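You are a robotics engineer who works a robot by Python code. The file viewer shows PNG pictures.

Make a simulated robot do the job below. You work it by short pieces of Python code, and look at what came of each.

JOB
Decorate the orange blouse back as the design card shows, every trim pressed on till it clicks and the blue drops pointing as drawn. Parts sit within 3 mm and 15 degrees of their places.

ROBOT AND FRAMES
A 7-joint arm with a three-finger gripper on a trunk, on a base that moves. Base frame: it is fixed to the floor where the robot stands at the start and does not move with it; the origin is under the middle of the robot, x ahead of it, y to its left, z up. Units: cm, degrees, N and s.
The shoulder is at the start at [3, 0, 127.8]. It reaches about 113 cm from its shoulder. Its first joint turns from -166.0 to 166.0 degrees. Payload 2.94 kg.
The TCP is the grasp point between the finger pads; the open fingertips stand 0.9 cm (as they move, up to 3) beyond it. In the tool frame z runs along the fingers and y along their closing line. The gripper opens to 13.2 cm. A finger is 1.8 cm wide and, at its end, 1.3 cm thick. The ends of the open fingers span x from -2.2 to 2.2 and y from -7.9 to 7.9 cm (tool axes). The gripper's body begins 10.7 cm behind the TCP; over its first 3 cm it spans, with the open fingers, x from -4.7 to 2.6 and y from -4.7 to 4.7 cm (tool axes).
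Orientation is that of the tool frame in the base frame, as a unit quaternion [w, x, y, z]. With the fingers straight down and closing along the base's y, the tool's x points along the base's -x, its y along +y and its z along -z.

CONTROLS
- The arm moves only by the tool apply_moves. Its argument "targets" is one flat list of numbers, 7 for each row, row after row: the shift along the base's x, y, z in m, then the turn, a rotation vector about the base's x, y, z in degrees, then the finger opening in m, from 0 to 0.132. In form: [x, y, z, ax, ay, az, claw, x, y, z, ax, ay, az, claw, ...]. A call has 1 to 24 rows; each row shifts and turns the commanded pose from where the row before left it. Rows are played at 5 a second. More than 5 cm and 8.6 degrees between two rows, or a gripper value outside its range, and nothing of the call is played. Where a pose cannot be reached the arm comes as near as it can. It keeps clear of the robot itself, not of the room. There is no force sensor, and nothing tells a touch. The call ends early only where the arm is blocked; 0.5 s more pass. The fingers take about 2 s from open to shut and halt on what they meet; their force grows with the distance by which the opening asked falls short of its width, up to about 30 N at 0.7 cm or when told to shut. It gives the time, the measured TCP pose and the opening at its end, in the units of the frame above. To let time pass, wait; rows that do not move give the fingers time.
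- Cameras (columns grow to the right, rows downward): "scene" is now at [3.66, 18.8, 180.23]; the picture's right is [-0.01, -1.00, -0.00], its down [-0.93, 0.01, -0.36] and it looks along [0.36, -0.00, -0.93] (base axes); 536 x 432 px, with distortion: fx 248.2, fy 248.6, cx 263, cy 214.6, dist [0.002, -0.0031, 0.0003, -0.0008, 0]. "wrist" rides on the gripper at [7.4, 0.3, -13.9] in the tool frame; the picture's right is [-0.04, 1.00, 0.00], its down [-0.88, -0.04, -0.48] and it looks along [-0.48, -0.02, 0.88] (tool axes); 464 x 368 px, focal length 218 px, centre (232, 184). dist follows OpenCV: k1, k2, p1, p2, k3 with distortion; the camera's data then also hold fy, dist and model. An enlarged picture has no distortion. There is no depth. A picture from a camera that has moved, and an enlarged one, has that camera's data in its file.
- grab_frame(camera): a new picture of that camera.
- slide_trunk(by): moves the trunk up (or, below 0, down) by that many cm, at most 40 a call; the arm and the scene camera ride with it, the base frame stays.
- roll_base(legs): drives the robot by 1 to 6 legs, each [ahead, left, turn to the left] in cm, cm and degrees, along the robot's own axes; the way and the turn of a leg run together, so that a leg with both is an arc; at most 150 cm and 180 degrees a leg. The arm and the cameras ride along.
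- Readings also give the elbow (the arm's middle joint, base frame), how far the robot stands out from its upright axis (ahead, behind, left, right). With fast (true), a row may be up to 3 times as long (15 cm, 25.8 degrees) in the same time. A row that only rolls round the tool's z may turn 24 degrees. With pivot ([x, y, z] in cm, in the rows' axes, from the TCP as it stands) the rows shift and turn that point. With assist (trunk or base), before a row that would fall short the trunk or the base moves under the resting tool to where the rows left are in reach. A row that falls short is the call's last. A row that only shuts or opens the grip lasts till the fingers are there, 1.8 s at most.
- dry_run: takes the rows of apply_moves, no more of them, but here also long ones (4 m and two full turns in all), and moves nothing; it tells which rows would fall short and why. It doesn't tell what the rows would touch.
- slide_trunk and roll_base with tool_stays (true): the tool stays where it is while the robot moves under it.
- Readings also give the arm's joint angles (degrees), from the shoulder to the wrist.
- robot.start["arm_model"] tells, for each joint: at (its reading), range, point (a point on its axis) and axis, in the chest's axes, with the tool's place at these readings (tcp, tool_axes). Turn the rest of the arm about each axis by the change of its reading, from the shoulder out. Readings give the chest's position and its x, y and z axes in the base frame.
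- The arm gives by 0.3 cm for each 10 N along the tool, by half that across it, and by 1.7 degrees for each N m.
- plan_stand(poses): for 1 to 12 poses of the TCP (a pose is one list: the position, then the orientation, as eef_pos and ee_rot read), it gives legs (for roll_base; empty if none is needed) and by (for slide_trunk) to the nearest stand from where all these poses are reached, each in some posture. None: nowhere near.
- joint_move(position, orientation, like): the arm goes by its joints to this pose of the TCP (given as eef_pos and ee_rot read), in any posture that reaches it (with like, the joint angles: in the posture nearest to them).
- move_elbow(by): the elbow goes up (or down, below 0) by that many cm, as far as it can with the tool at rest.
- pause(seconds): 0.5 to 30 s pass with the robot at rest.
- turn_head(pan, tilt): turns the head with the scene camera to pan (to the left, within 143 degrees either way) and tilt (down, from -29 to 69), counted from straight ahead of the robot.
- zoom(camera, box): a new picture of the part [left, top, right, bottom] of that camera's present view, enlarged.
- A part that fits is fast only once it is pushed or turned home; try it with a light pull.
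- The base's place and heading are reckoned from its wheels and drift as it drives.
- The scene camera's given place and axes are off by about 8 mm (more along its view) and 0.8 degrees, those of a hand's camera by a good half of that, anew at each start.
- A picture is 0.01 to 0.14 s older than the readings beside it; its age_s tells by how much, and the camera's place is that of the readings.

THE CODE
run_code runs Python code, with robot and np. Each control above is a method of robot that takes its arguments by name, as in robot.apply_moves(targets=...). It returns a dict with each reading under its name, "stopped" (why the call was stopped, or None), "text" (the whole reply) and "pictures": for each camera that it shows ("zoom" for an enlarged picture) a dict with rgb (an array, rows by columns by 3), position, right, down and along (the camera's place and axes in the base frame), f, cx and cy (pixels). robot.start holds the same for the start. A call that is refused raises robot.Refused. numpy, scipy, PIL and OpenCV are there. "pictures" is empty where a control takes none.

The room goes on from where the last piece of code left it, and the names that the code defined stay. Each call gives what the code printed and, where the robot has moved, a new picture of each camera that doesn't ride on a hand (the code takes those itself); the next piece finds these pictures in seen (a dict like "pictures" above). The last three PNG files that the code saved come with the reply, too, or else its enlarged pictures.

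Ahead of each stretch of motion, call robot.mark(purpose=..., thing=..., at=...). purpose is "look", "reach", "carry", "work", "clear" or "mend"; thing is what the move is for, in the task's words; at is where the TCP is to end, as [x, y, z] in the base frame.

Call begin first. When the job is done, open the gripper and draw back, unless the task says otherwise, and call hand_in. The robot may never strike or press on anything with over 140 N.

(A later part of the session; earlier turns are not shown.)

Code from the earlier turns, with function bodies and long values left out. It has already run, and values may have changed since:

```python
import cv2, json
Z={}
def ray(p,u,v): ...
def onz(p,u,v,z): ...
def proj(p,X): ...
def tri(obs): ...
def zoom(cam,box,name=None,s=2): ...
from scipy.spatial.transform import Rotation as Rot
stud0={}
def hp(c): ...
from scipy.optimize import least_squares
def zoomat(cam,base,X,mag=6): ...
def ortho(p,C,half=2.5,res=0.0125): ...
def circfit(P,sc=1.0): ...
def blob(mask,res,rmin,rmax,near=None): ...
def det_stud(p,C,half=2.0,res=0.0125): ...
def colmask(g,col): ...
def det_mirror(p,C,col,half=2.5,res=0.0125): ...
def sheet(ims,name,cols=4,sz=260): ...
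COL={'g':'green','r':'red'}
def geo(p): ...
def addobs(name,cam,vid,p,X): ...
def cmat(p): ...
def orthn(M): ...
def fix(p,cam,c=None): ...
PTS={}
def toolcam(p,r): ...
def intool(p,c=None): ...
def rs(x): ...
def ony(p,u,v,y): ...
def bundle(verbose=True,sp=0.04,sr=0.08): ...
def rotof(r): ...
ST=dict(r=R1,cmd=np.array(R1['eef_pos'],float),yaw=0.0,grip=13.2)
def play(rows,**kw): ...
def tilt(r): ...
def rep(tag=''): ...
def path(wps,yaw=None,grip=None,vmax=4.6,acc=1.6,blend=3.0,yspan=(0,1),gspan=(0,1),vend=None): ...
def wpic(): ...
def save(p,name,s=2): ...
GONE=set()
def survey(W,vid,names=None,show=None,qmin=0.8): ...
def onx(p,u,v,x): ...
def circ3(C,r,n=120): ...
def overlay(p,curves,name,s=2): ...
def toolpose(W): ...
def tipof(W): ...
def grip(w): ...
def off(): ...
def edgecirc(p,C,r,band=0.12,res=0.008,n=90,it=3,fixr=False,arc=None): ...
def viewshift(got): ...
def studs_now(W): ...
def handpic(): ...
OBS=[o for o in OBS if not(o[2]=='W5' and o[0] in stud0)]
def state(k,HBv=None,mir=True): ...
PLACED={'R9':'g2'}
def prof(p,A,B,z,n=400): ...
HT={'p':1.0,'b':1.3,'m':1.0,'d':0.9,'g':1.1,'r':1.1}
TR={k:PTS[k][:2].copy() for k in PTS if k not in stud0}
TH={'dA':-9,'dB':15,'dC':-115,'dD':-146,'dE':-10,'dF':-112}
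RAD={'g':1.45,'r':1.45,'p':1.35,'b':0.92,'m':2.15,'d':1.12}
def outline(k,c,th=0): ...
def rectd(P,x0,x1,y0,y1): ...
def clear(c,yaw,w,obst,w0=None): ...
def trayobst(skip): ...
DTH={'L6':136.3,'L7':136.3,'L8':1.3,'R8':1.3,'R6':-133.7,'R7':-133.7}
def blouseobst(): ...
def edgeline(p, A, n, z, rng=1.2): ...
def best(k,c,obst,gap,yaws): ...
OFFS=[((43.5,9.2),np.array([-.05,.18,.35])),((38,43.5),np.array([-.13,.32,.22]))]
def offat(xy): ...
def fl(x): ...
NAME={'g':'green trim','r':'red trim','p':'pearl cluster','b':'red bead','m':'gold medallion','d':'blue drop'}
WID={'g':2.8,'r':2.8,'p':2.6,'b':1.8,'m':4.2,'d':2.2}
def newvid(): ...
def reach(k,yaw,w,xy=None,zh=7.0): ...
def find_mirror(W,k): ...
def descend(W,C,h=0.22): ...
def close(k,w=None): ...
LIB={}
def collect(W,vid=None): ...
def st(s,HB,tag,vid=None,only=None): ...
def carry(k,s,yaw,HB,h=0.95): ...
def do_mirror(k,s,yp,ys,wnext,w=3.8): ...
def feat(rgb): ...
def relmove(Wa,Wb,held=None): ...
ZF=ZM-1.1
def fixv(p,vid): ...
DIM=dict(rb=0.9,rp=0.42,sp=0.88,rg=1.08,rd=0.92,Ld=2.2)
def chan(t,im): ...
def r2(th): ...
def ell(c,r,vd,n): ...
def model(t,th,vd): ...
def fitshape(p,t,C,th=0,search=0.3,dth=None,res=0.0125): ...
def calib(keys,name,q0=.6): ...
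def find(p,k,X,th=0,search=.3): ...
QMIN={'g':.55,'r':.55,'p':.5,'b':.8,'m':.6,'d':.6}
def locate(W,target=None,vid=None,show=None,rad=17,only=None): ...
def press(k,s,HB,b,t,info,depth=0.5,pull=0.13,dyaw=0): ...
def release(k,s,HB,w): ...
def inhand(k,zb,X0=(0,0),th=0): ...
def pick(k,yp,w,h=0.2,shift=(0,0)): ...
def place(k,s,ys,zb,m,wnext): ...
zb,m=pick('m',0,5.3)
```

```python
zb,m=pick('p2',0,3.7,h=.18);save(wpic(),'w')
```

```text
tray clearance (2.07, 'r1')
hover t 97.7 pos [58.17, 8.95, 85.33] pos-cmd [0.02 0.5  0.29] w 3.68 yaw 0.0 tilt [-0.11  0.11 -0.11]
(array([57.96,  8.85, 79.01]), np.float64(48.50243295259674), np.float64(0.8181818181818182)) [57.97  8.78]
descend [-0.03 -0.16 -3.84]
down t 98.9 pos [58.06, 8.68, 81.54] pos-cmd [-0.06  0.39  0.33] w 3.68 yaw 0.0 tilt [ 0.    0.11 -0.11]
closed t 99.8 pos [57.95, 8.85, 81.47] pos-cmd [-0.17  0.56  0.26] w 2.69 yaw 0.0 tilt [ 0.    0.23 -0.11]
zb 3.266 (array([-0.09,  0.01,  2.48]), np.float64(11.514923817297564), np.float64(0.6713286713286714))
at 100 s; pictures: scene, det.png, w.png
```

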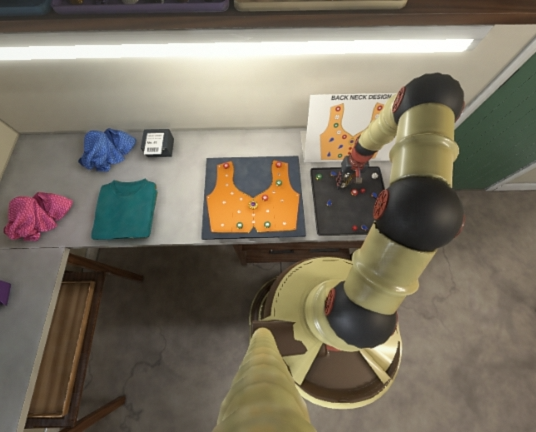

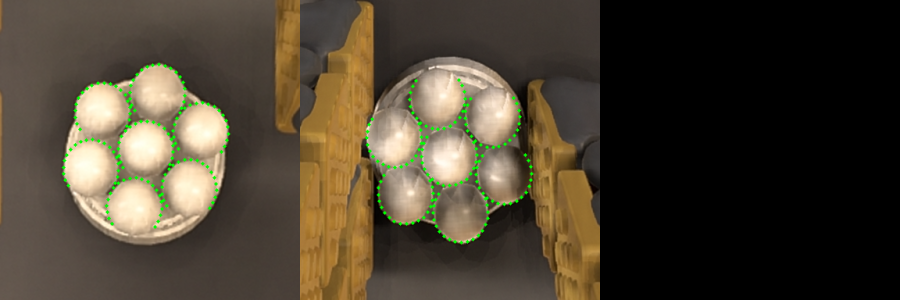

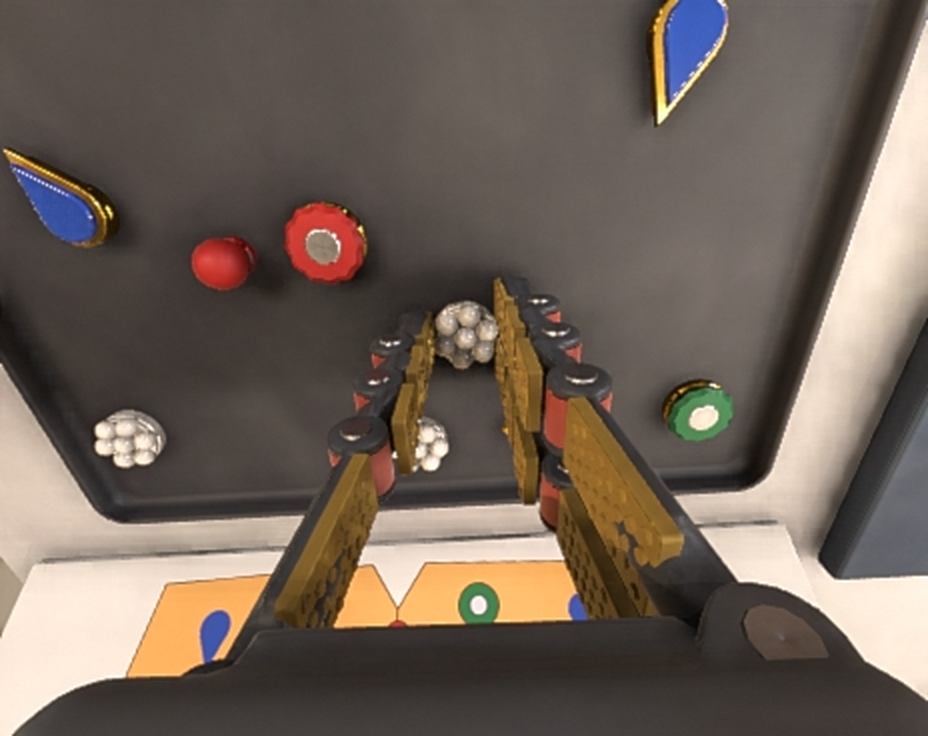

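```python
WID['p']=2.7;place('p2','R2',0,zb,m,3.7)
```

```text
clearance (1.36, 'R3')
over t 103.1 bottom-stud [-0.031, 0.184, 1.105] t-cmd [-0.136, 0.397, 0.277] w 2.69 ['R1', 'R3', 'R4'] e 0.007 read [62.82, 38.13, 84.47]
(array([-0.1 ,  0.02,  2.48]), np.float64(11.837027422859846), np.float64(0.7552447552447552))
pressed t 104.1 bottom-stud [0.064, 0.002, -0.129] t-cmd [-0.081, 0.402, 0.698] w 2.69 ['R1', 'R3', 'R4'] e 0.009 read [62.95, 37.97, 83.16]
  sank [0.088, -0.171, -1.216] 8073 by landmarks [0.082, -0.179, -1.234]
  moved in pull [0.0, -0.0, 0.0]
held True
  moved on release [-0.141, -0.027, 0.007]
at 106 s; pictures: scene, det.png, w.png
```

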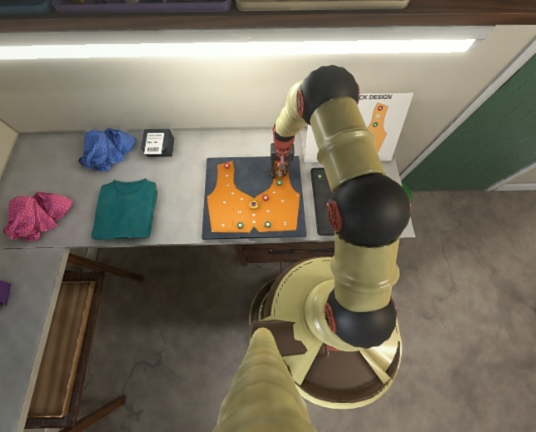

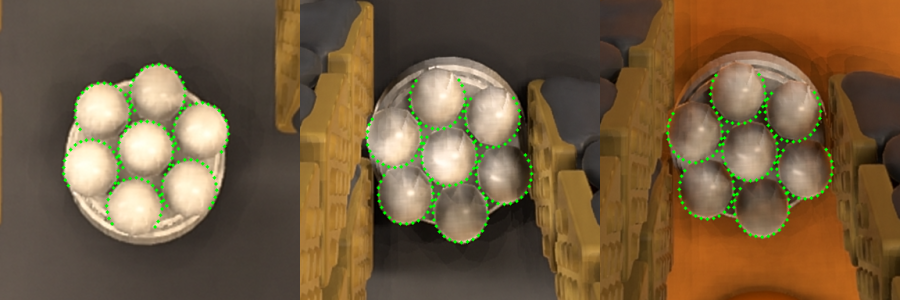

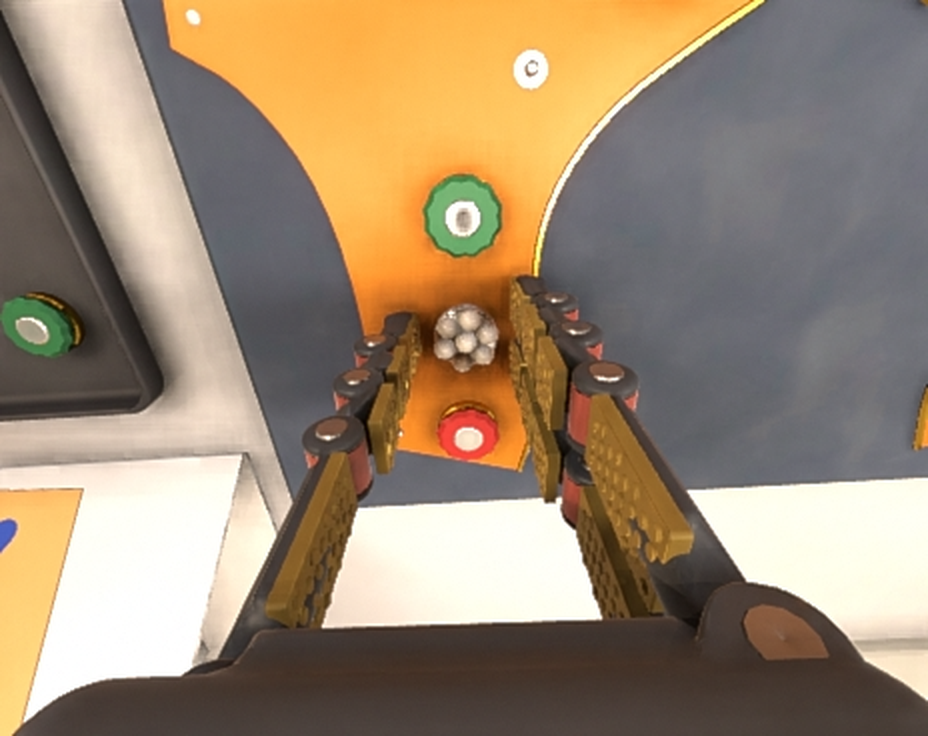

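```python
def press(k,s,HB,b,t,info,depth=0.52,pull=0.135,dyaw=0):
    g=ST['grip'];robot.mark(purpose='work',thing=NAME[k[0]],at=fl(t-b))
    if np.hypot(*b[:2])>0.2 or abs(dyaw)>2.5:
        play([[-b[0],-b[1],min(0,.8-b[2]),0,0,dyaw,g]]);b,t,R,info=st(s,HB,'over2');dyaw=0
    W0_=wpic();c0=ST['cmd'].copy();o=(t-c0)[2];on=.175+.25*(o-.175);D=b[2]+0.06+depth-(o-on)
    play([[-b[0],-b[1],-.2*D,0,0,dyaw,g],[0,0,-.3*D,0,0,0,g],[0,0,-.3*D,0,0,0,g],[0,0,-.2*D,0,0,0,g]])
    b1,t1,R1_,i1=st(s,HB,'pressed');W1_=wpic();mv,n=relmove(W0_,W1_);print('  sank',mv.round(3).tolist(),n,'by landmarks',(t1-t).round(3).tolist())
    if not(b1[2]<0.12 and np.hypot(*b1[:2])<0.15):print('NOT SEATED?');return False
    sank=(mv[2]+(t1-t)[2])/2 if abs(mv[2]-(t1-t)[2])<.15 else (t1-t)[2]
    dz=t[2]+sank-on+pull-ST['cmd'][2]
    play([[0,0,dz*.7,0,0,0,g],[0,0,dz*.3,0,0,0,g]])
    W2_=wpic();mv,n=relmove(W1_,W2_);print('  moved in pull',mv.round(3).tolist());ST['Wp']=W2_
    return mv[2]<0.03
sim=dict(PLACED)
for k,s in(('p4','R4'),('r1','L5'),('b2','C2'),('g4','L3'),('p3','L2'),('p1','L4'),('b1','C3')):
    ob={a:outline(c,PTS[a],DTH.get(a,0)) for a,c in sim.items()};w=WID[k[0]]
    print(k,s,[(y,clear(PTS[s],y,w+1.0,ob,w)[0]) for y in(-70,-60,-45,-30,-20,-10,0,10,20,30,45,60,75,90)]);sim[s]=k
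g0=set(GONE)
for k in('p4','r1','b2','g4','p3','p1','b1'):
    w=2*RAD[k[0]];print(k,[(y,clear(TR[k],y,w+.8,trayobst(k),w)[0]) for y in(-90,-80,-70,-60,-50,-40,-30,-20,-10,0,10,20,45,60,75,90)]);GONE.add(k)
for k in('dE','dD','dF','dB','dA','dC'):
    ob=trayobst(k);out=[]
    for base in(0,180):
        for d in(-15,-8,0,8,15):
            y=(TH[k]+base+d+180)%360-180;out.append((int(y),d,clear(TR[k],y,2.9,ob,2.2)[0]))
    y=(TH[k]+90+180)%360-180;c=TR[k]+r2(TH[k])@[.8,0]
    print(k,out,'lengthwise',int(y),clear(c,y,4.5,ob,3.8));GONE.add(k)
GONE.clear();GONE.update(g0)
```

```text
p4 R4 [(-70, 0.09), (-60, 0.59), (-45, 1.11), (-30, 0.98), (-20, 0.59), (-10, 0.08), (0, -0.14), (10, -0.15), (20, 0.13), (30, 0.33), (45, 0.23), (60, 0.03), (75, -0.18), (90, 0.26)]
r1 L5 [(-70, 1.29), (-60, 0.92), (-45, 0.69), (-30, 0.81), (-20, 0.73), (-10, 0.72), (0, 0.9), (10, 1.26), (20, 1.73), (30, 2.27), (45, 2.67), (60, 2.07), (75, 1.61), (90, 1.01)]
b2 C2 [(-70, -0.6), (-60, -0.75), (-45, -0.76), (-30, -0.52), (-20, -0.18), (-10, 0.04), (0, 0.29), (10, 0.58), (20, 0.94), (30, 0.88), (45, 0.24), (60, -0.19), (75, -0.4), (90, -0.38)]
g4 L3 [(-70, 4.47), (-60, 4.21), (-45, 4.18), (-30, 4.59), (-20, 5.05), (-10, 5.31), (0, 5.67), (10, 6.13), (20, 6.55), (30, 6.22), (45, 5.49), (60, 4.95), (75, 4.71), (90, 4.49)]
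p3 L2 [(-70, -0.08), (-60, -0.33), (-45, -0.33), (-30, 0.25), (-20, 0.65), (-10, 0.93), (0, 1.25), (10, 1.23), (20, 0.93), (30, 0.63), (45, -0.04), (60, -0.34), (75, -0.08), (90, 0.09)]
p1 L4 [(-70, 0.27), (-60, 0.36), (-45, 0.24), (-30, -0.18), (-20, -0.17), (-10, 0.1), (0, 0.59), (10, 0.98), (20, 1.25), (30, 1.58), (45, 2.02), (60, 1.44), (75, 1.01), (90, 0.4)]
b1 C3 [(-70, -0.5), (-60, -0.72), (-45, -0.72), (-30, -0.3), (-20, -0.05), (-10, 0.14), (0, 0.45), (10, 0.83), (20, 1.24), (30, 1.07), (45, 0.57), (60, -0.07), (75, -0.33), (90, -0.32)]
p4 [(-90, -0.06), (-80, -0.26), (-70, -0.42), (-60, -0.5), (-50, -0.5), (-40, -0.42), (-30, -0.3), (-20, -0.07), (-10, 0.28), (0, 0.67), (10, 0.79), (20, 0.79), (45, 0.28), (60, 0.01), (75, -0.1), (90, -0.03)]
r1 [(-90, 0.89), (-80, 1.33), (-70, 1.79), (-60, 1.58), (-50, 1.27), (-40, 0.86), (-30, 0.38), (-20, -0.11), (-10, -0.35), (0, -0.39), (10, -0.37), (20, -0.36), (45, 0.49), (60, 1.16), (75, 1.63), (90, 1.46)]
b2 [(-90, 2.73), (-80, 2.53), (-70, 2.09), (-60, 1.72), (-50, 1.47), (-40, 1.36), (-30, 1.43), (-20, 1.51), (-10, 1.43), (0, 1.36), (10, 1.46), (20, 1.72), (45, 2.73), (60, 2.37), (75, 1.94), (90, 1.61)]
g4 [(-90, 0.87), (-80, 0.62), (-70, 0.26), (-60, -0.04), (-50, -0.23), (-40, -0.31), (-30, -0.35), (-20, -0.28), (-10, -0.14), (0, 0.15), (10, -0.08), (20, -0.25), (45, -0.28), (60, -0.12), (75, 0.35), (90, 0.9)]
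p3 [(-90, 0.46), (-80, 0.76), (-70, 0.7), (-60, 0.48), (-50, 0.12), (-40, -0.08), (-30, -0.22), (-20, -0.31), (-10, -0.36), (0, -0.33), (10, -0.37), (20, -0.33), (45, -0.03), (60, 0.38), (75, 1.0), (90, 0.56)]
p1 [(-90, 0.12), (-80, 0.04), (-70, 0.01), (-60, 0.08), (-50, 0.24), (-40, 0.5), (-30, 0.68), (-20, 0.41), (-10, 0.12), (0, -0.08), (10, -0.1), (20, -0.05), (45, -0.34), (60, -0.41), (75, -0.28), (90, 0.09)]
b1 [(-90, -0.22), (-80, -0.27), (-70, -0.28), (-60, -0.22), (-50, -0.1), (-40, 0.03), (-30, 0.28), (-20, 0.15), (-10, 0.09), (0, 0.19), (10, -0.13), (20, -0.38), (45, -0.68), (60, -0.7), (75, -0.56), (90, -0.25)]
dE [(-27, -15, 2.75), (-20, -8, 2.85), (-12, 0, 3.03), (-4, 8, 3.27), (2, 15, 3.42), (152, -15, 3.38), (159, -8, 3.33), (167, 0, 3.34), (175, 8, 3.4), (-177, 15, 3.45)] lengthwise 77 (3.43, 'rim')
dD [(-163, -15, 1.87), (-156, -8, 1.72), (-148, 0, 1.62), (-140, 8, 1.59), (-133, 15, 1.61), (16, -15, 2.22), (23, -8, 2.22), (31, 0, 2.28), (39, 8, 2.4), (46, 15, 2.54)] lengthwise -58 (1.52, 'dB')
dF [(-129, -15, -0.51), (-122, -8, -0.51), (-114, 0, -0.49), (-106, 8, -0.41), (-99, 15, -0.29), (50, -15, 0.11), (57, -8, 0.02), (65, 0, -0.07), (73, 8, -0.08), (80, 15, -0.07)] lengthwise -24 (-0.28, 'rim')
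dB [(-2, -15, 0.31), (4, -8, 0.31), (12, 0, 0.24), (20, 8, 0.21), (27, 15, 0.25), (177, -15, 0.22), (-175, -8, 0.24), (-167, 0, -0.01), (-159, 8, -0.16), (-152, 15, -0.24)] lengthwise 102 (0.06, 'dA')
dA [(-32, -15, -0.01), (-25, -8, -0.06), (-17, 0, -0.08), (-9, 8, -0.08), (-2, 15, -0.02), (147, -15, -0.51), (154, -8, -0.5), (162, 0, -0.42), (170, 8, -0.28), (177, 15, -0.1)] lengthwise 72 (0.53, 'rim')
dC [(-135, -15, 0.25), (-128, -8, 0.1), (-120, 0, 0.01), (-112, 8, -0.07), (-105, 15, -0.09), (44, -15, -0.47), (51, -8, -0.51), (59, 0, -0.5), (67, 8, -0.46), (74, 15, -0.38)] lengthwise -30 (-0.19, 'rim')
at 106 s; pictures: none, as the robot has not moved
```

```python
zb,m=pick('p4',5,3.7,h=.18);place('p4','R4',-40,zb,m,3.8)
```

```text
tray clearance (0.65, 'dF')
hover t 108.2 pos [63.52, 6.29, 85.26] pos-cmd [-0.07  0.36  0.24] w 3.74 yaw 5.0 tilt [-0.02  0.46 -0.07]
(array([63.5 ,  6.48, 79.01]), np.float64(30.88312680191895), np.float64(0.8231292517006803)) [63.46  6.39]
descend [ 0.08  0.15 -3.78]
down t 109.9 pos [63.54, 6.53, 81.32] pos-cmd [-0.13  0.45  0.08] w 3.74 yaw 5.0 tilt [-0.12  0.11 -0.07]
closed t 111.4 pos [63.54, 6.59, 81.45] pos-cmd [-0.13  0.51  0.21] w 2.63 yaw 5.0 tilt [-0.12  0.22 -0.07]
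zb 3.153 (array([-0.02,  0.01,  2.36]), np.float64(33.96129812185466), np.float64(0.7622377622377622))
clearance (1.23, 'R5')
over t 115.0 bottom-stud [-0.008, 0.108, 0.927] t-cmd [-0.128, 0.36, 0.131] w 2.63 ['R3', 'R5', 'R6', 'R7', 'R8'] e 0.01 read [53.78, 40.64, 84.02]
(array([-0.06,  0.04,  2.36]), np.float64(34.37406132592021), np.float64(0.5804195804195804))
pressed t 116.0 bottom-stud [0.053, -0.03, -0.059] t-cmd [-0.08, 0.326, 0.685] w 2.63 ['R3', 'R5', 'R6', 'R7', 'R8'] e 0.01 read [53.72, 40.41, 83.16]
  sank [0.033, -0.141, -0.983] 10142 by landmarks [0.031, -0.14, -0.986]
  moved in pull [0.002, 0.001, 0.006]
held True
  moved on release [0.015, -0.007, 0.127]
at 118 s; pictures: scene, det.png, w.png
```

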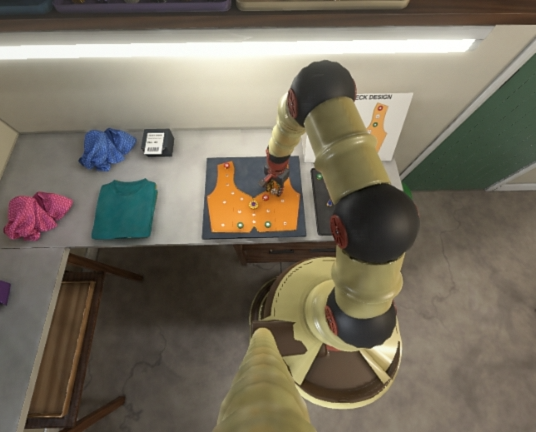

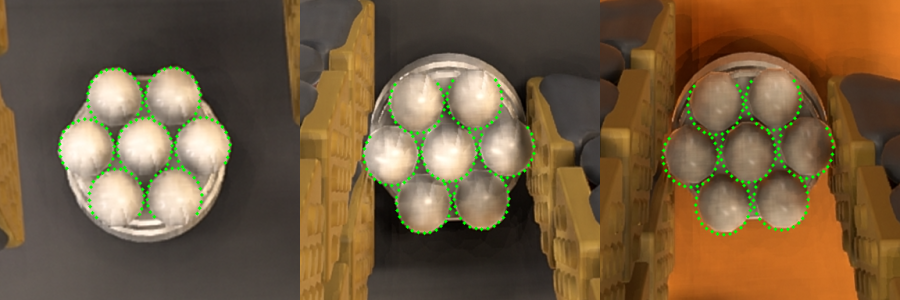

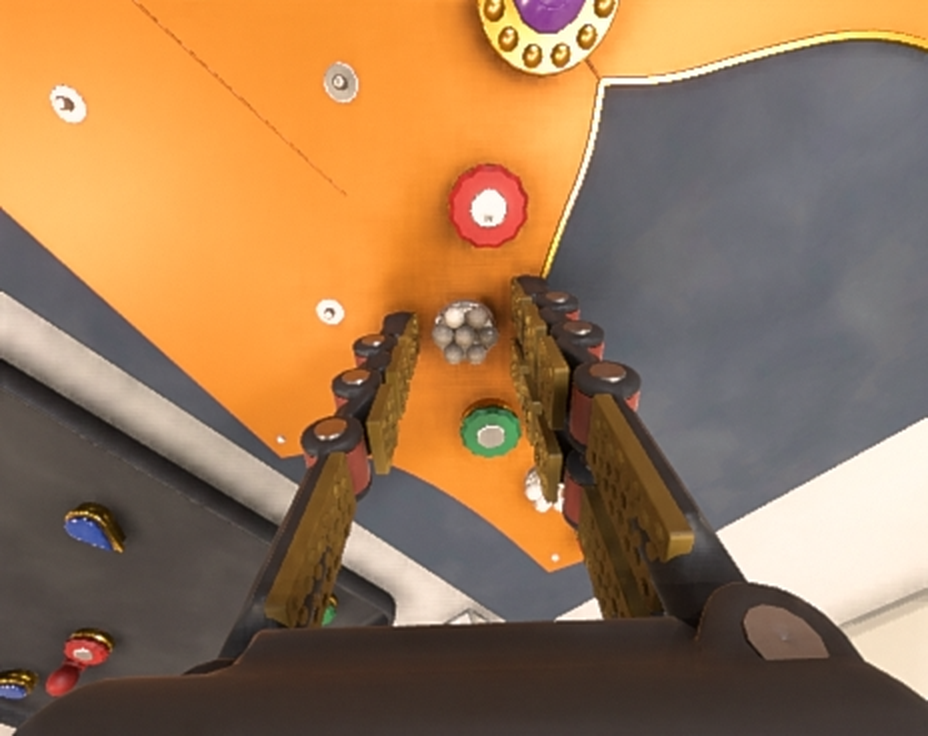

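```python
zb,m=pick('r1',-50,3.8);place('r1','L5',0,zb,m,3.7)
```

```text
tray clearance (1.27, 'b2')
hover t 120.9 pos [54.07, 3.94, 85.27] pos-cmd [-0.1   0.5   0.25] w 3.79 yaw -50.0 tilt [ 0.25  0.26 -0.16]
(array([54.06,  3.86, 79.32]), 0, np.float64(0.7111111111111111)) [54.04  3.84]
descend [ 0.05 -0.1  -3.85]
down t 122.6 pos [54.08, 3.76, 81.37] pos-cmd [-0.13  0.42  0.2 ] w 3.79 yaw -50.0 tilt [ 0.3   0.11 -0.16]
closed t 124.5 pos [54.0, 3.85, 81.39] pos-cmd [-0.21  0.51  0.22] w 2.79 yaw -50.0 tilt [ 0.3   0.11 -0.05]
zb 3.152 (array([-0.03,  0.01,  2.05]), 0, np.float64(0.7555555555555555))
clearance (0.83, 'C1')
over t 128.5 bottom-stud [-0.056, 0.09, 0.831] t-cmd [-0.182, 0.444, 0.081] w 2.79 ['L6', 'L7', 'C1', 'C2', 'R5', 'R7'] e 0.018 read [50.23, 55.14, 83.95]
(array([-0.02,  0.01,  2.05]), 0, np.float64(0.7666666666666667))
pressed t 129.5 bottom-stud [0.058, 0.0, -0.072] t-cmd [-0.127, 0.442, 0.66] w 2.79 ['L6', 'L7', 'C1', 'C2', 'R5', 'R7'] e 0.018 read [50.36, 54.91, 83.07]
  sank [0.119, -0.095, -0.901] 14868 by landmarks [0.116, -0.094, -0.903]
  moved in pull [0.001, -0.002, 0.001]
held True
  moved on release [-0.007, -0.013, 0.127]
at 131 s; pictures: scene, det.png, w.png
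```

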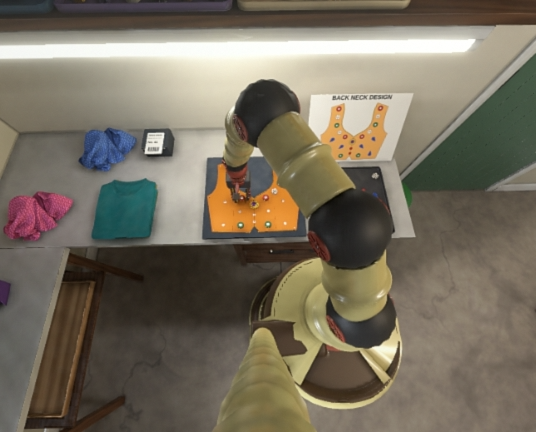

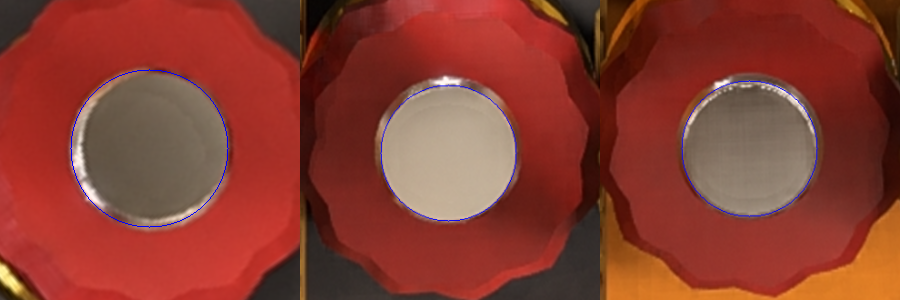

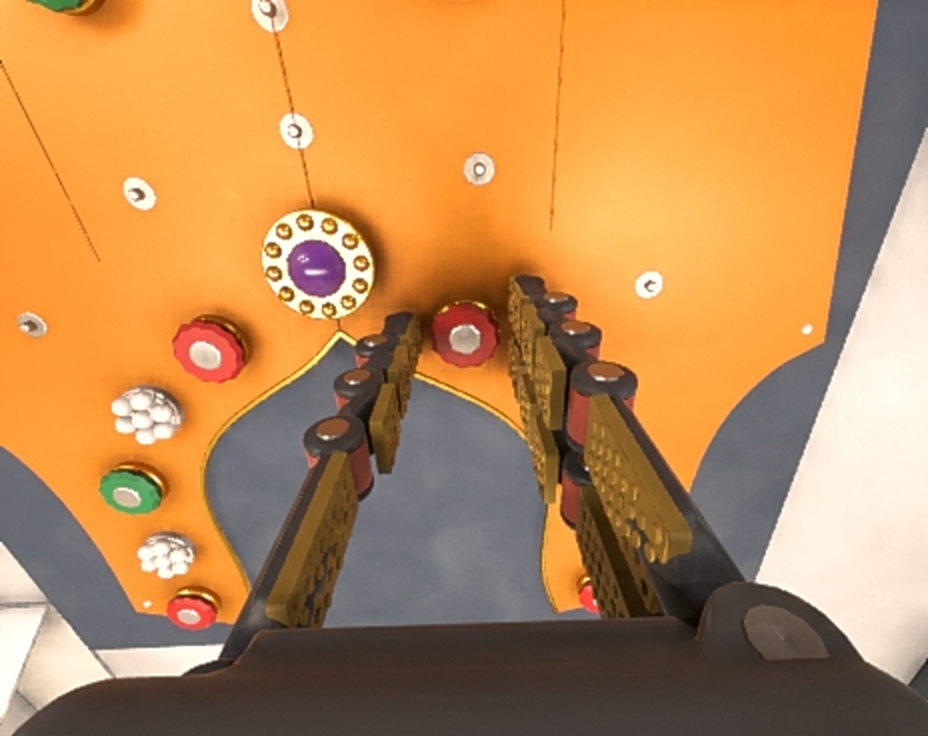

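```python
zb,m=pick('b2',0,2.9,h=.3);Z['a']=zoom('wrist',[193,138,270,199],'a')
```

```text
tray clearance (1.24, 'dD')
hover t 135.3 pos [54.41, 0.22, 85.06] pos-cmd [-0.16  0.53  0.07] w 2.85 yaw 0.0 tilt [-0.23  0.23 -0.11]
(array([54.39,  0.26, 79.62]), np.float64(0.0), np.float64(0.9523809523809523)) [54.45  0.16]
descend [ 0.1  -0.   -3.65]
down t 136.5 pos [54.27, 0.16, 81.44] pos-cmd [-0.4   0.47  0.1 ] w 2.85 yaw 0.0 tilt [-0.23  0.23 -0.11]
closed t 138.0 pos [54.55, 0.25, 81.51] pos-cmd [-0.12  0.56  0.17] w 1.64 yaw 0.0 tilt [ 0.    0.34 -0.11]
zb 3.24 (array([-0.14,  0.03,  1.84]), np.float64(-1.6153980951080732e-18), np.float64(0.8095238095238095))
at 138 s; pictures: scene, det.png, a.png
```

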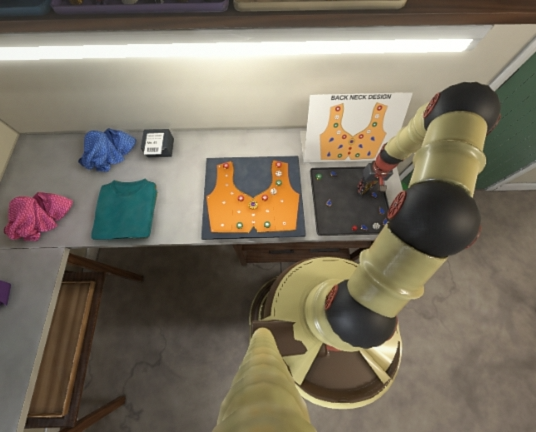

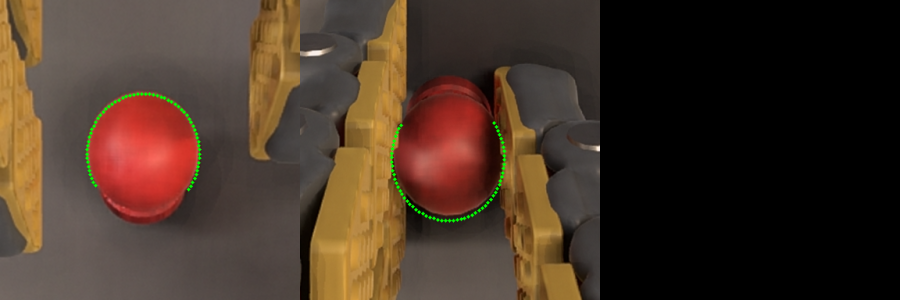

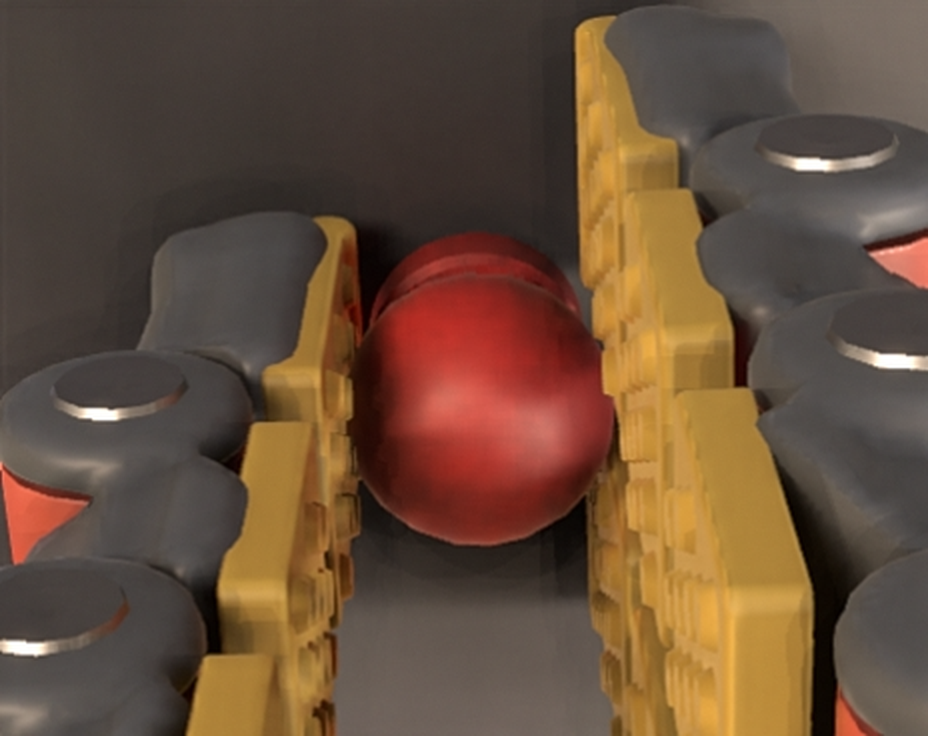

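```python
for i in(1,2,5,6):
    v,p=LIB['b2'][i];p=fixv(p,v);X=np.array([*TR['b2'],ZF]);vd=(p['position']-X)[:2];a=np.degrees(np.arctan2(vd[1],vd[0]))
    print([ (r,(edgecirc(p,X,r,band=.1,fixr=True,arc=(a-75,a+75))[0]-X)[:2]@vd/np.linalg.norm(vd)) for r in(.72,.76)],edgecirc(p,X,.74,band=.1,arc=(a-85,a+85))[1:3])
pt=intool(Z['a']);e=edgecirc(pt,np.array([-.1,.03,zb]),.74,band=.15,fixr=True,arc=(-60,60));print(e[:3])
def sphere_c(p,X,r=.9):
    d=X-p['position'];D=np.linalg.norm(d);d/=D;e1=np.cross(d,p['down']);e1/=np.linalg.norm(e1);e2=np.cross(d,e1)
    a=np.linspace(0,2*np.pi,80);return X+r*(np.cos(a)[:,None]*e1+np.sin(a)[:,None]*e2)
overlay(pt,[(circ3(e[0],.74,60),(0,255,255)),(sphere_c(pt,np.array([e[0][0],e[0][1],zb-1.4])),(0,255,0))],'a')
```

```text
[(0.72, np.float64(-0.03307574688686509)), (0.76, np.float64(-0.08118381867771098))] (np.float64(0.75464931275847), np.float64(0.9888888888888889))
[(0.72, np.float64(-0.03600439217551124)), (0.76, np.float64(-0.08336576385438327))] (np.float64(0.7517093908308371), np.float64(1.0))
[(0.72, np.float64(-0.030938935218019468)), (0.76, np.float64(-0.07950215236903477))] (np.float64(0.750847514722088), np.float64(1.0))
[(0.72, np.float64(-0.021988995404863217)), (0.76, np.float64(-0.07162854431916268))] (np.float64(0.7510859826700843), np.float64(1.0))
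(array([-0.24,  0.02,  3.24]), 0.74, np.float64(0.7666666666666667))
at 138 s; pictures: a.png
```

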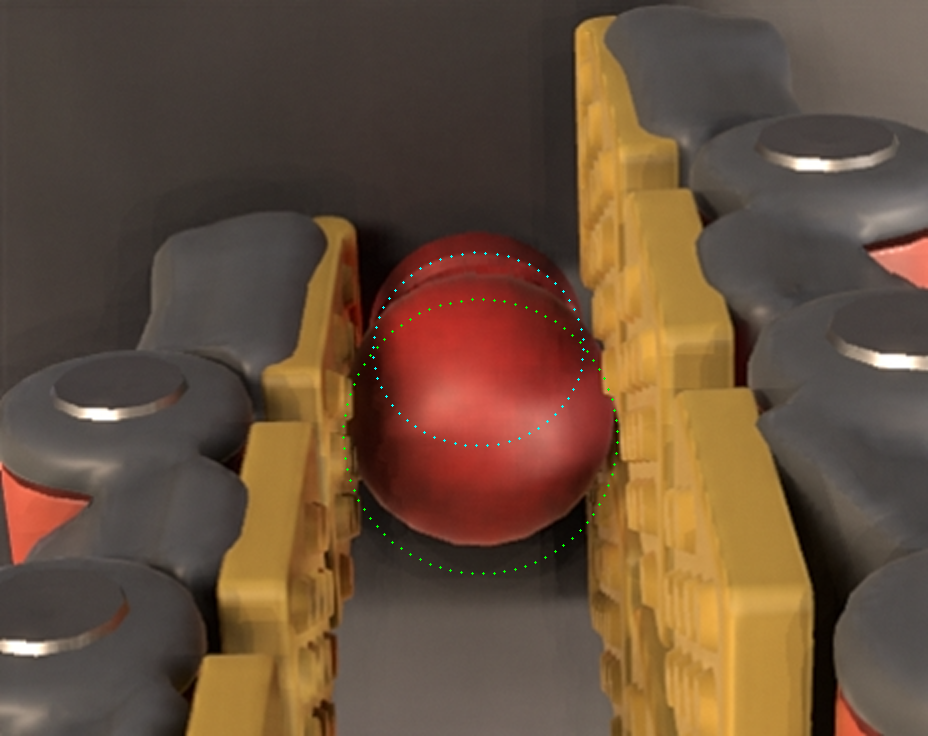

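```python
_chan=chan
def chan(t,im):
    if t!='b':return _chan(t,im)
    g=cv2.GaussianBlur(im.astype('f4'),(0,0),1.5);return (g[...,0]-1.8*g[...,1])/90
m=inhand('b2',zb);print(m[:3]);ST['ims'][1]=m[3]
assert abs(m[0][0]+.05)<.04
WID['b']=1.7;QMIN['b']=.7
place('b2','C2',18,zb,m,2.7)
```

```text
(array([-0.05,  0.02,  1.84]), np.float64(1.4857121930102008e-18), np.float64(0.7301587301587301))
clearance (0.86, 'C1')
over t 142.2 bottom-stud [0.154, 0.278, 0.883] t-cmd [0.022, 0.635, 0.12] w 1.64 ['L8', 'L9', 'R5', 'R6', 'R7', 'R8', 'R9'] e 0.017 read [42.82, 49.72, 84.14]
(array([-0.07,  0.02,  1.84]), np.float64(1.4857121930102008e-18), np.float64(0.8253968253968254))
over2 t 142.8 bottom-stud [-0.085, -0.083, 0.799] t-cmd [-0.061, 0.55, 0.119] w 1.64 ['L6', 'L8', 'L9', 'R5', 'R6', 'R7', 'R8', 'R9'] e 0.013 read [42.55, 49.27, 84.03]
pressed t 143.7 bottom-stud [-0.008, 0.009, -0.055] t-cmd [-0.073, 0.558, 0.686] w 1.64 ['L6', 'L8', 'L9', 'R5', 'R6', 'R7', 'R8', 'R9'] e 0.017 read [42.78, 49.5, 83.32]
  sank [0.077, 0.087, -0.849] 18993 by landmarks [0.073, 0.09, -0.854]
  moved in pull [0.001, 0.002, -0.001]
held True
  moved on release [-0.052, -0.037, 0.066]
at 145 s; pictures: scene, det.png, w.png
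```

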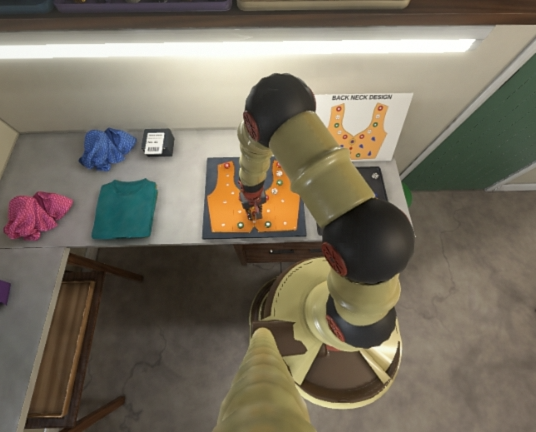

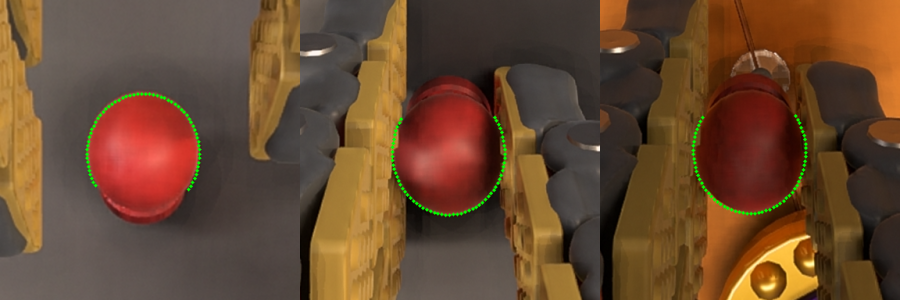

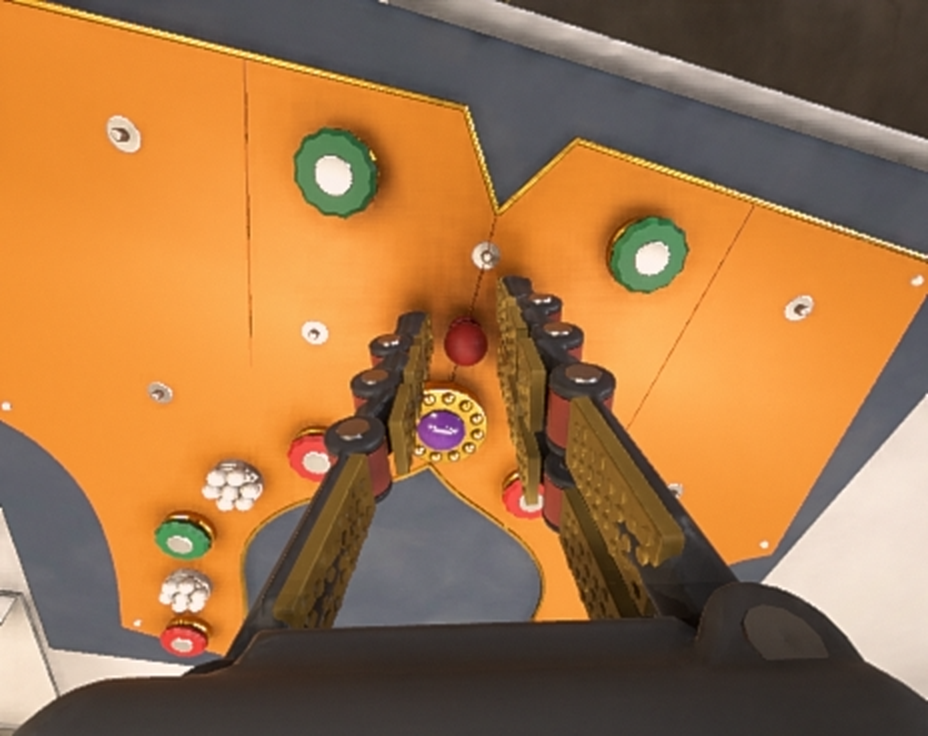

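```python
zb,m=pick('g4',88,3.8);place('g4','L3',75,zb,m,3.7)
```

```text
tray clearance (0.83, 'rim')
hover t 149.1 pos [61.95, 19.18, 85.17] pos-cmd [-0.35  0.49  0.13] w 3.76 yaw 88.0 tilt [-0.16  0.16 -0.11]
(array([62.16, 19.18, 79.32]), 0, np.float64(0.9888888888888889)) [62.14 19.09]
descend [ 0.19 -0.07 -3.7 ]
down t 150.3 pos [62.22, 19.08, 81.44] pos-cmd [-0.27  0.46  0.11] w 3.79 yaw 88.0 tilt [-0.16  0.16 -0.11]
closed t 151.3 pos [62.22, 19.09, 81.48] pos-cmd [-0.27  0.47  0.15] w 2.8 yaw 88.0 tilt [-0.16  0.16 -0.11]
zb 3.271 (array([0.07, 0.02, 2.17]), 0, np.float64(0.9222222222222223))
clearance (4.62, 'L1')
over t 155.2 bottom-stud [-0.225, 0.168, 0.897] t-cmd [-0.333, 0.522, 0.139] w 2.8 ['L1', 'L2', 'L4', 'L5', 'L6', 'L7'] e 0.05 read [57.26, 61.81, 84.26]
(array([0.09, 0.03, 2.17]), 0, np.float64(0.8777777777777778))
over2 t 155.8 bottom-stud [0.004, 0.041, 0.786] t-cmd [-0.329, 0.562, 0.125] w 2.8 ['L1', 'L2', 'L4', 'L5', 'L6', 'L7'] e 0.054 read [57.56, 61.85, 84.25]
pressed t 156.7 bottom-stud [-0.044, 0.027, -0.092] t-cmd [-0.371, 0.592, 0.65] w 2.8 ['L1', 'L4', 'L5', 'L6', 'L7'] e 0.033 read [57.54, 61.66, 83.28]
  sank [-0.037, -0.013, -0.83] 10899 by landmarks [-0.046, -0.011, -0.878]
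  moved in pull [-0.006, -0.004, -0.008]
held True
  moved on release [0.044, -0.089, 0.034]
at 158 s; pictures: scene, det.png, w.png
```

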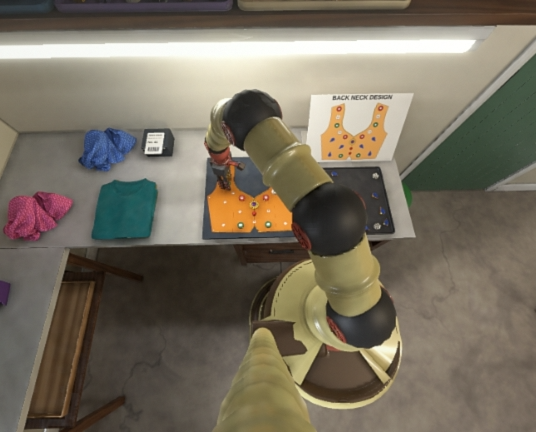

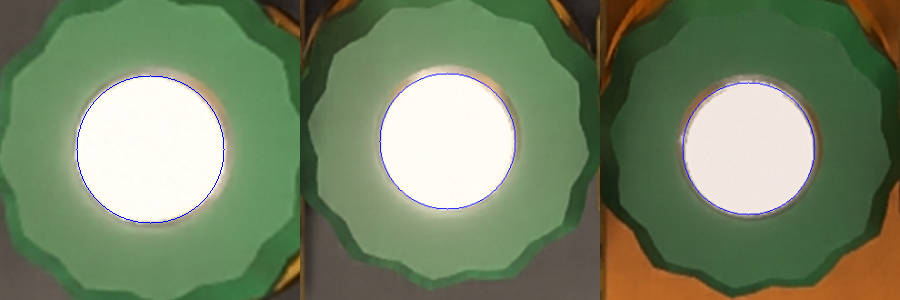

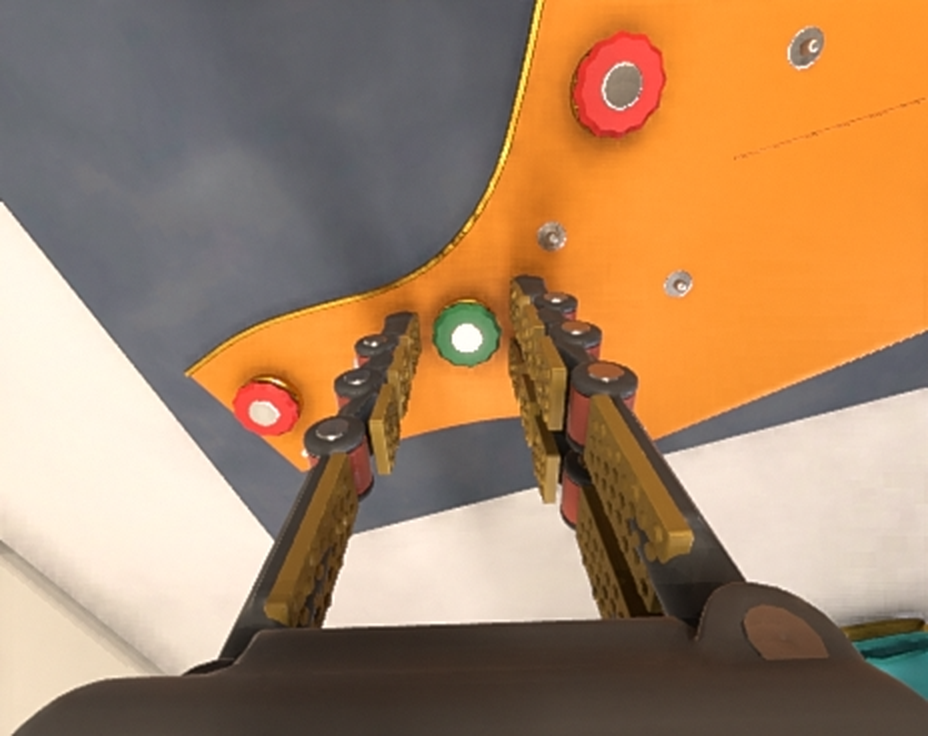

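```python
(ZS,ZM),VN=bundle();ZF=ZM-1.1
zb,m=pick('p3',75,3.7,h=.18);place('p3','L2',5,zb,m,3.6)
```

```text
cal [[-0.16  0.13  0.33  0.24  0.41  0.08]
 [-0.17  0.62  0.63  0.63  0.12 -0.16]] 
sd [0.03 0.04 0.08 0.04 0.04 0.03 0.12 0.16 0.1  0.09 0.08 0.07] 
base [ 0.1  -0.57  0.09] z stud,mirror [80.   79.29] [0.09 0.09] rms 0.0062 max 0.029 ('R3', 'scene', 'S1')
view noise rms [0.05 0.07 0.05 0.03 0.02 0.04]
tray clearance (0.98, 'rim')
hover t 163.1 pos [62.17, -6.86, 85.15] pos-cmd [-0.38  0.51  0.16] w 3.66 yaw 75.0 tilt [ 0.07 -0.09 -0.44]
(array([62.56, -6.79, 78.98]), np.float64(36.77128316652471), np.float64(0.6598639455782312)) [62.5  -6.93]
descend [ 0.35 -0.05 -3.72]
down t 164.3 pos [62.69, -6.86, 81.44] pos-cmd [-0.21  0.55  0.17] w 3.66 yaw 75.0 tilt [ 0.07 -0.09 -0.44]
closed t 165.9 pos [62.69, -6.83, 81.43] pos-cmd [-0.21  0.58  0.16] w 2.7 yaw 75.0 tilt [ 0.27  0.21 -0.27]
zb 3.22 (array([0.05, 0.06, 2.43]), np.float64(37.78694928921528), np.float64(0.5664335664335665))
clearance (1.37, 'L1')
over t 170.9 bottom-stud [-0.122, 0.029, 0.627] t-cmd [-0.297, 0.418, -0.098] w 2.7 ['L1', 'L3', 'L4'] e 0.022 read [62.3, 61.91, 84.05]
(array([0.06, 0.04, 2.43]), np.float64(37.42869629812688), np.float64(0.7692307692307693))
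pressed t 171.9 bottom-stud [0.057, 0.019, -0.179] t-cmd [-0.259, 0.434, 0.508] w 2.7 ['L1', 'L3', 'L4'] e 0.027 read [62.27, 61.91, 83.13]
  sank [0.181, -0.005, -0.804] 8229 by landmarks [0.161, -0.001, -0.806]
  moved in pull [0.002, 0.003, 0.006]
held True
  moved on release [-0.115, 0.009, -0.034]
at 173 s; pictures: scene, det.png, w.png
```

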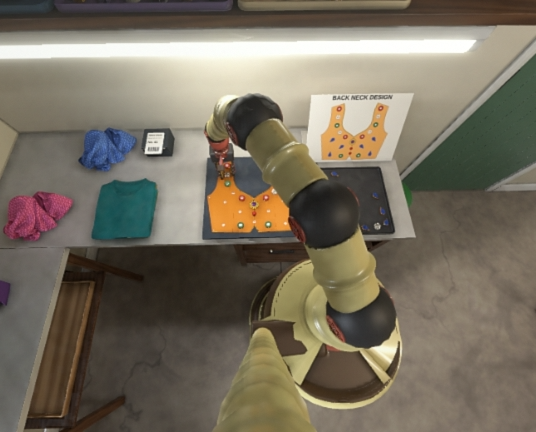

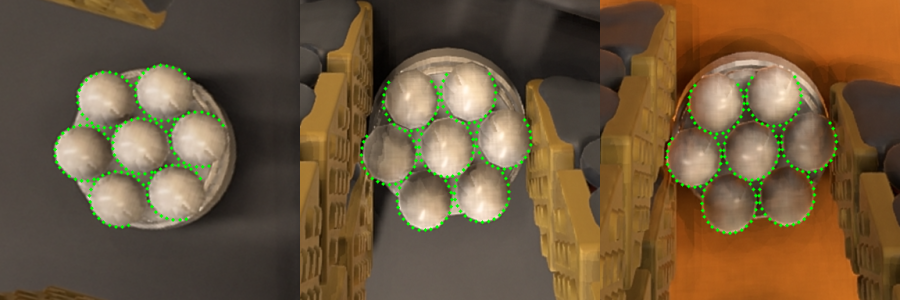

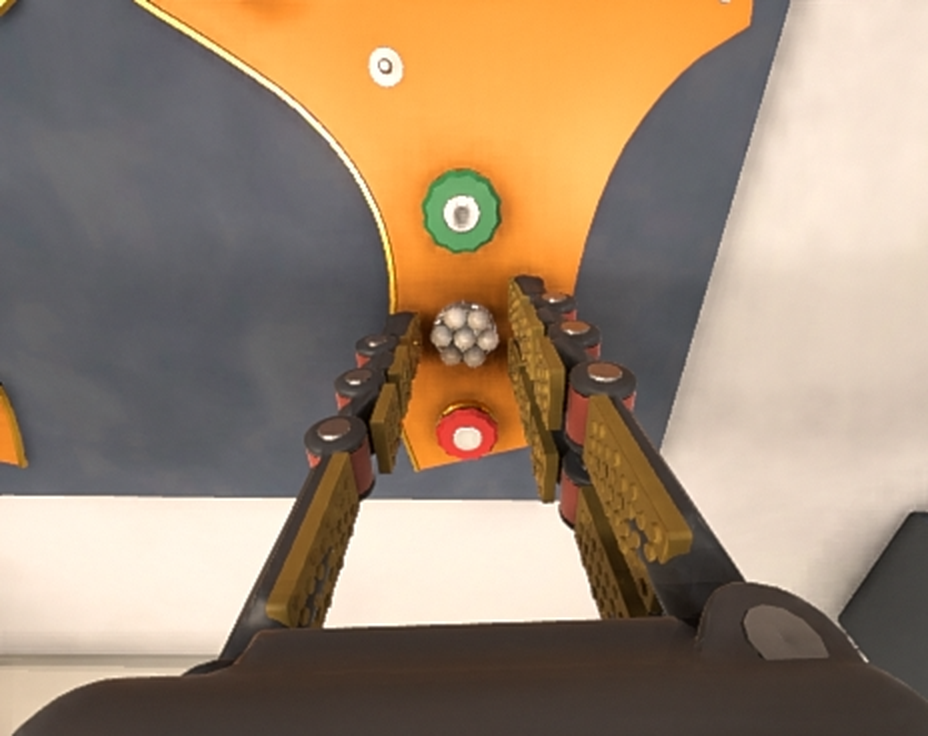

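```python
def zread(W):return (ST['r']['eef_pos'][2]+toolpose(W)[0][2])/2
def press(k,s,HB,b,t,info,depth=0.55,pull=0.14,dyaw=0):
    g=ST['grip'];robot.mark(purpose='work',thing=NAME[k[0]],at=fl(t-b))
    if np.hypot(*b[:2])>0.25 or abs(dyaw)>2.5:
        play([[-b[0],-b[1],min(0,.8-b[2]),0,0,dyaw,g]]);b,t,R,info=st(s,HB,'over2');dyaw=0
    W0_=wpic();c0=ST['cmd'].copy();z0=zread(W0_);D=b[2]+0.06+depth
    play([[-b[0],-b[1],-.15*D,0,0,dyaw,g],[0,0,-.3*D,0,0,0,g],[0,0,-.32*D,0,0,0,g],[0,0,-.23*D,0,0,0,g]])
    b1,t1,R1_,i1=st(s,HB,'pressed');W1_=wpic();mv,n=relmove(W0_,W1_);print('  sank',mv.round(3).tolist(),n,'by landmarks',(t1-t).round(3).tolist())
    if not(b1[2]<0.12 and np.hypot(*b1[:2])<0.15):print('NOT SEATED?');return False
    sank=(2*mv[2]+(t1-t)[2])/3 if abs(mv[2]-(t1-t)[2])<.15 else (t1-t)[2]
    o=(z0+zread(W1_)-sank)/2-c0[2]
    if info['n']>=5:o=(o+(t-c0)[2])/2
    dz=c0[2]+sank+.5*(o-.15)+pull-ST['cmd'][2];print('  free offset',round(o,3))
    play([[0,0,dz*.7,0,0,0,g],[0,0,dz*.3,0,0,0,g]])
    W2_=wpic();mv,n=relmove(W1_,W2_);print('  moved in pull',mv.round(3).tolist());ST['Wp']=W2_
    return mv[2]<0.03
OFFS=OFFS[8:]
zb,m=pick('p1',-30,3.55,h=.18);place('p1','L4',25,zb,m,3.6)
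```

```text
tray clearance (0.67, 'dC')
hover t 178.0 pos [37.68, -3.46, 85.1] pos-cmd [-0.26  0.4   0.07] w 3.67 yaw -30.0 tilt [ 0.22 -0.06  0.09]
(array([37.8 , -3.63, 78.98]), np.float64(33.63499304071829), np.float64(0.8163265306122449)) [37.8  -3.52]
descend [ 0.17 -0.02 -3.73]
down t 179.9 pos [37.81, -3.37, 81.45] pos-cmd [-0.29  0.51  0.15] w 3.67 yaw -30.0 tilt [ 0.33 -0.09  0.09]
closed t 181.5 pos [37.99, -3.22, 81.5] pos-cmd [-0.11  0.66  0.2 ] w 2.66 yaw -30.0 tilt [0.28 0.16 0.09]
zb 3.26 (array([-0.16,  0.02,  2.47]), np.float64(56.73335263083066), np.float64(0.7769784172661871))
clearance (1.54, 'L3')
over t 186.2 bottom-stud [0.003, -0.041, 1.038] t-cmd [-0.24, 0.436, 0.191] w 2.66 ['L3', 'L5', 'L6', 'L7', 'C1', 'R5'] e 0.022 read [53.05, 58.94, 84.28]
(array([-0.16,  0.02,  2.47]), np.float64(56.42800213503558), np.float64(0.6546762589928058))
pressed t 187.2 bottom-stud [0.064, 0.033, -0.158] t-cmd [-0.164, 0.464, 0.643] w 2.66 ['L1', 'L3', 'L5', 'L6', 'L7', 'C1', 'R5'] e 0.038 read [53.27, 58.94, 83.15]
  sank [0.054, 0.079, -1.129] 11346 by landmarks [0.073, 0.069, -1.196]
  free offset 0.186
  moved in pull [-0.002, -0.0, 0.009]
held True
  moved on release [-0.049, -0.024, 0.08]
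at 189 s; pictures: scene, det.png, w.png
```

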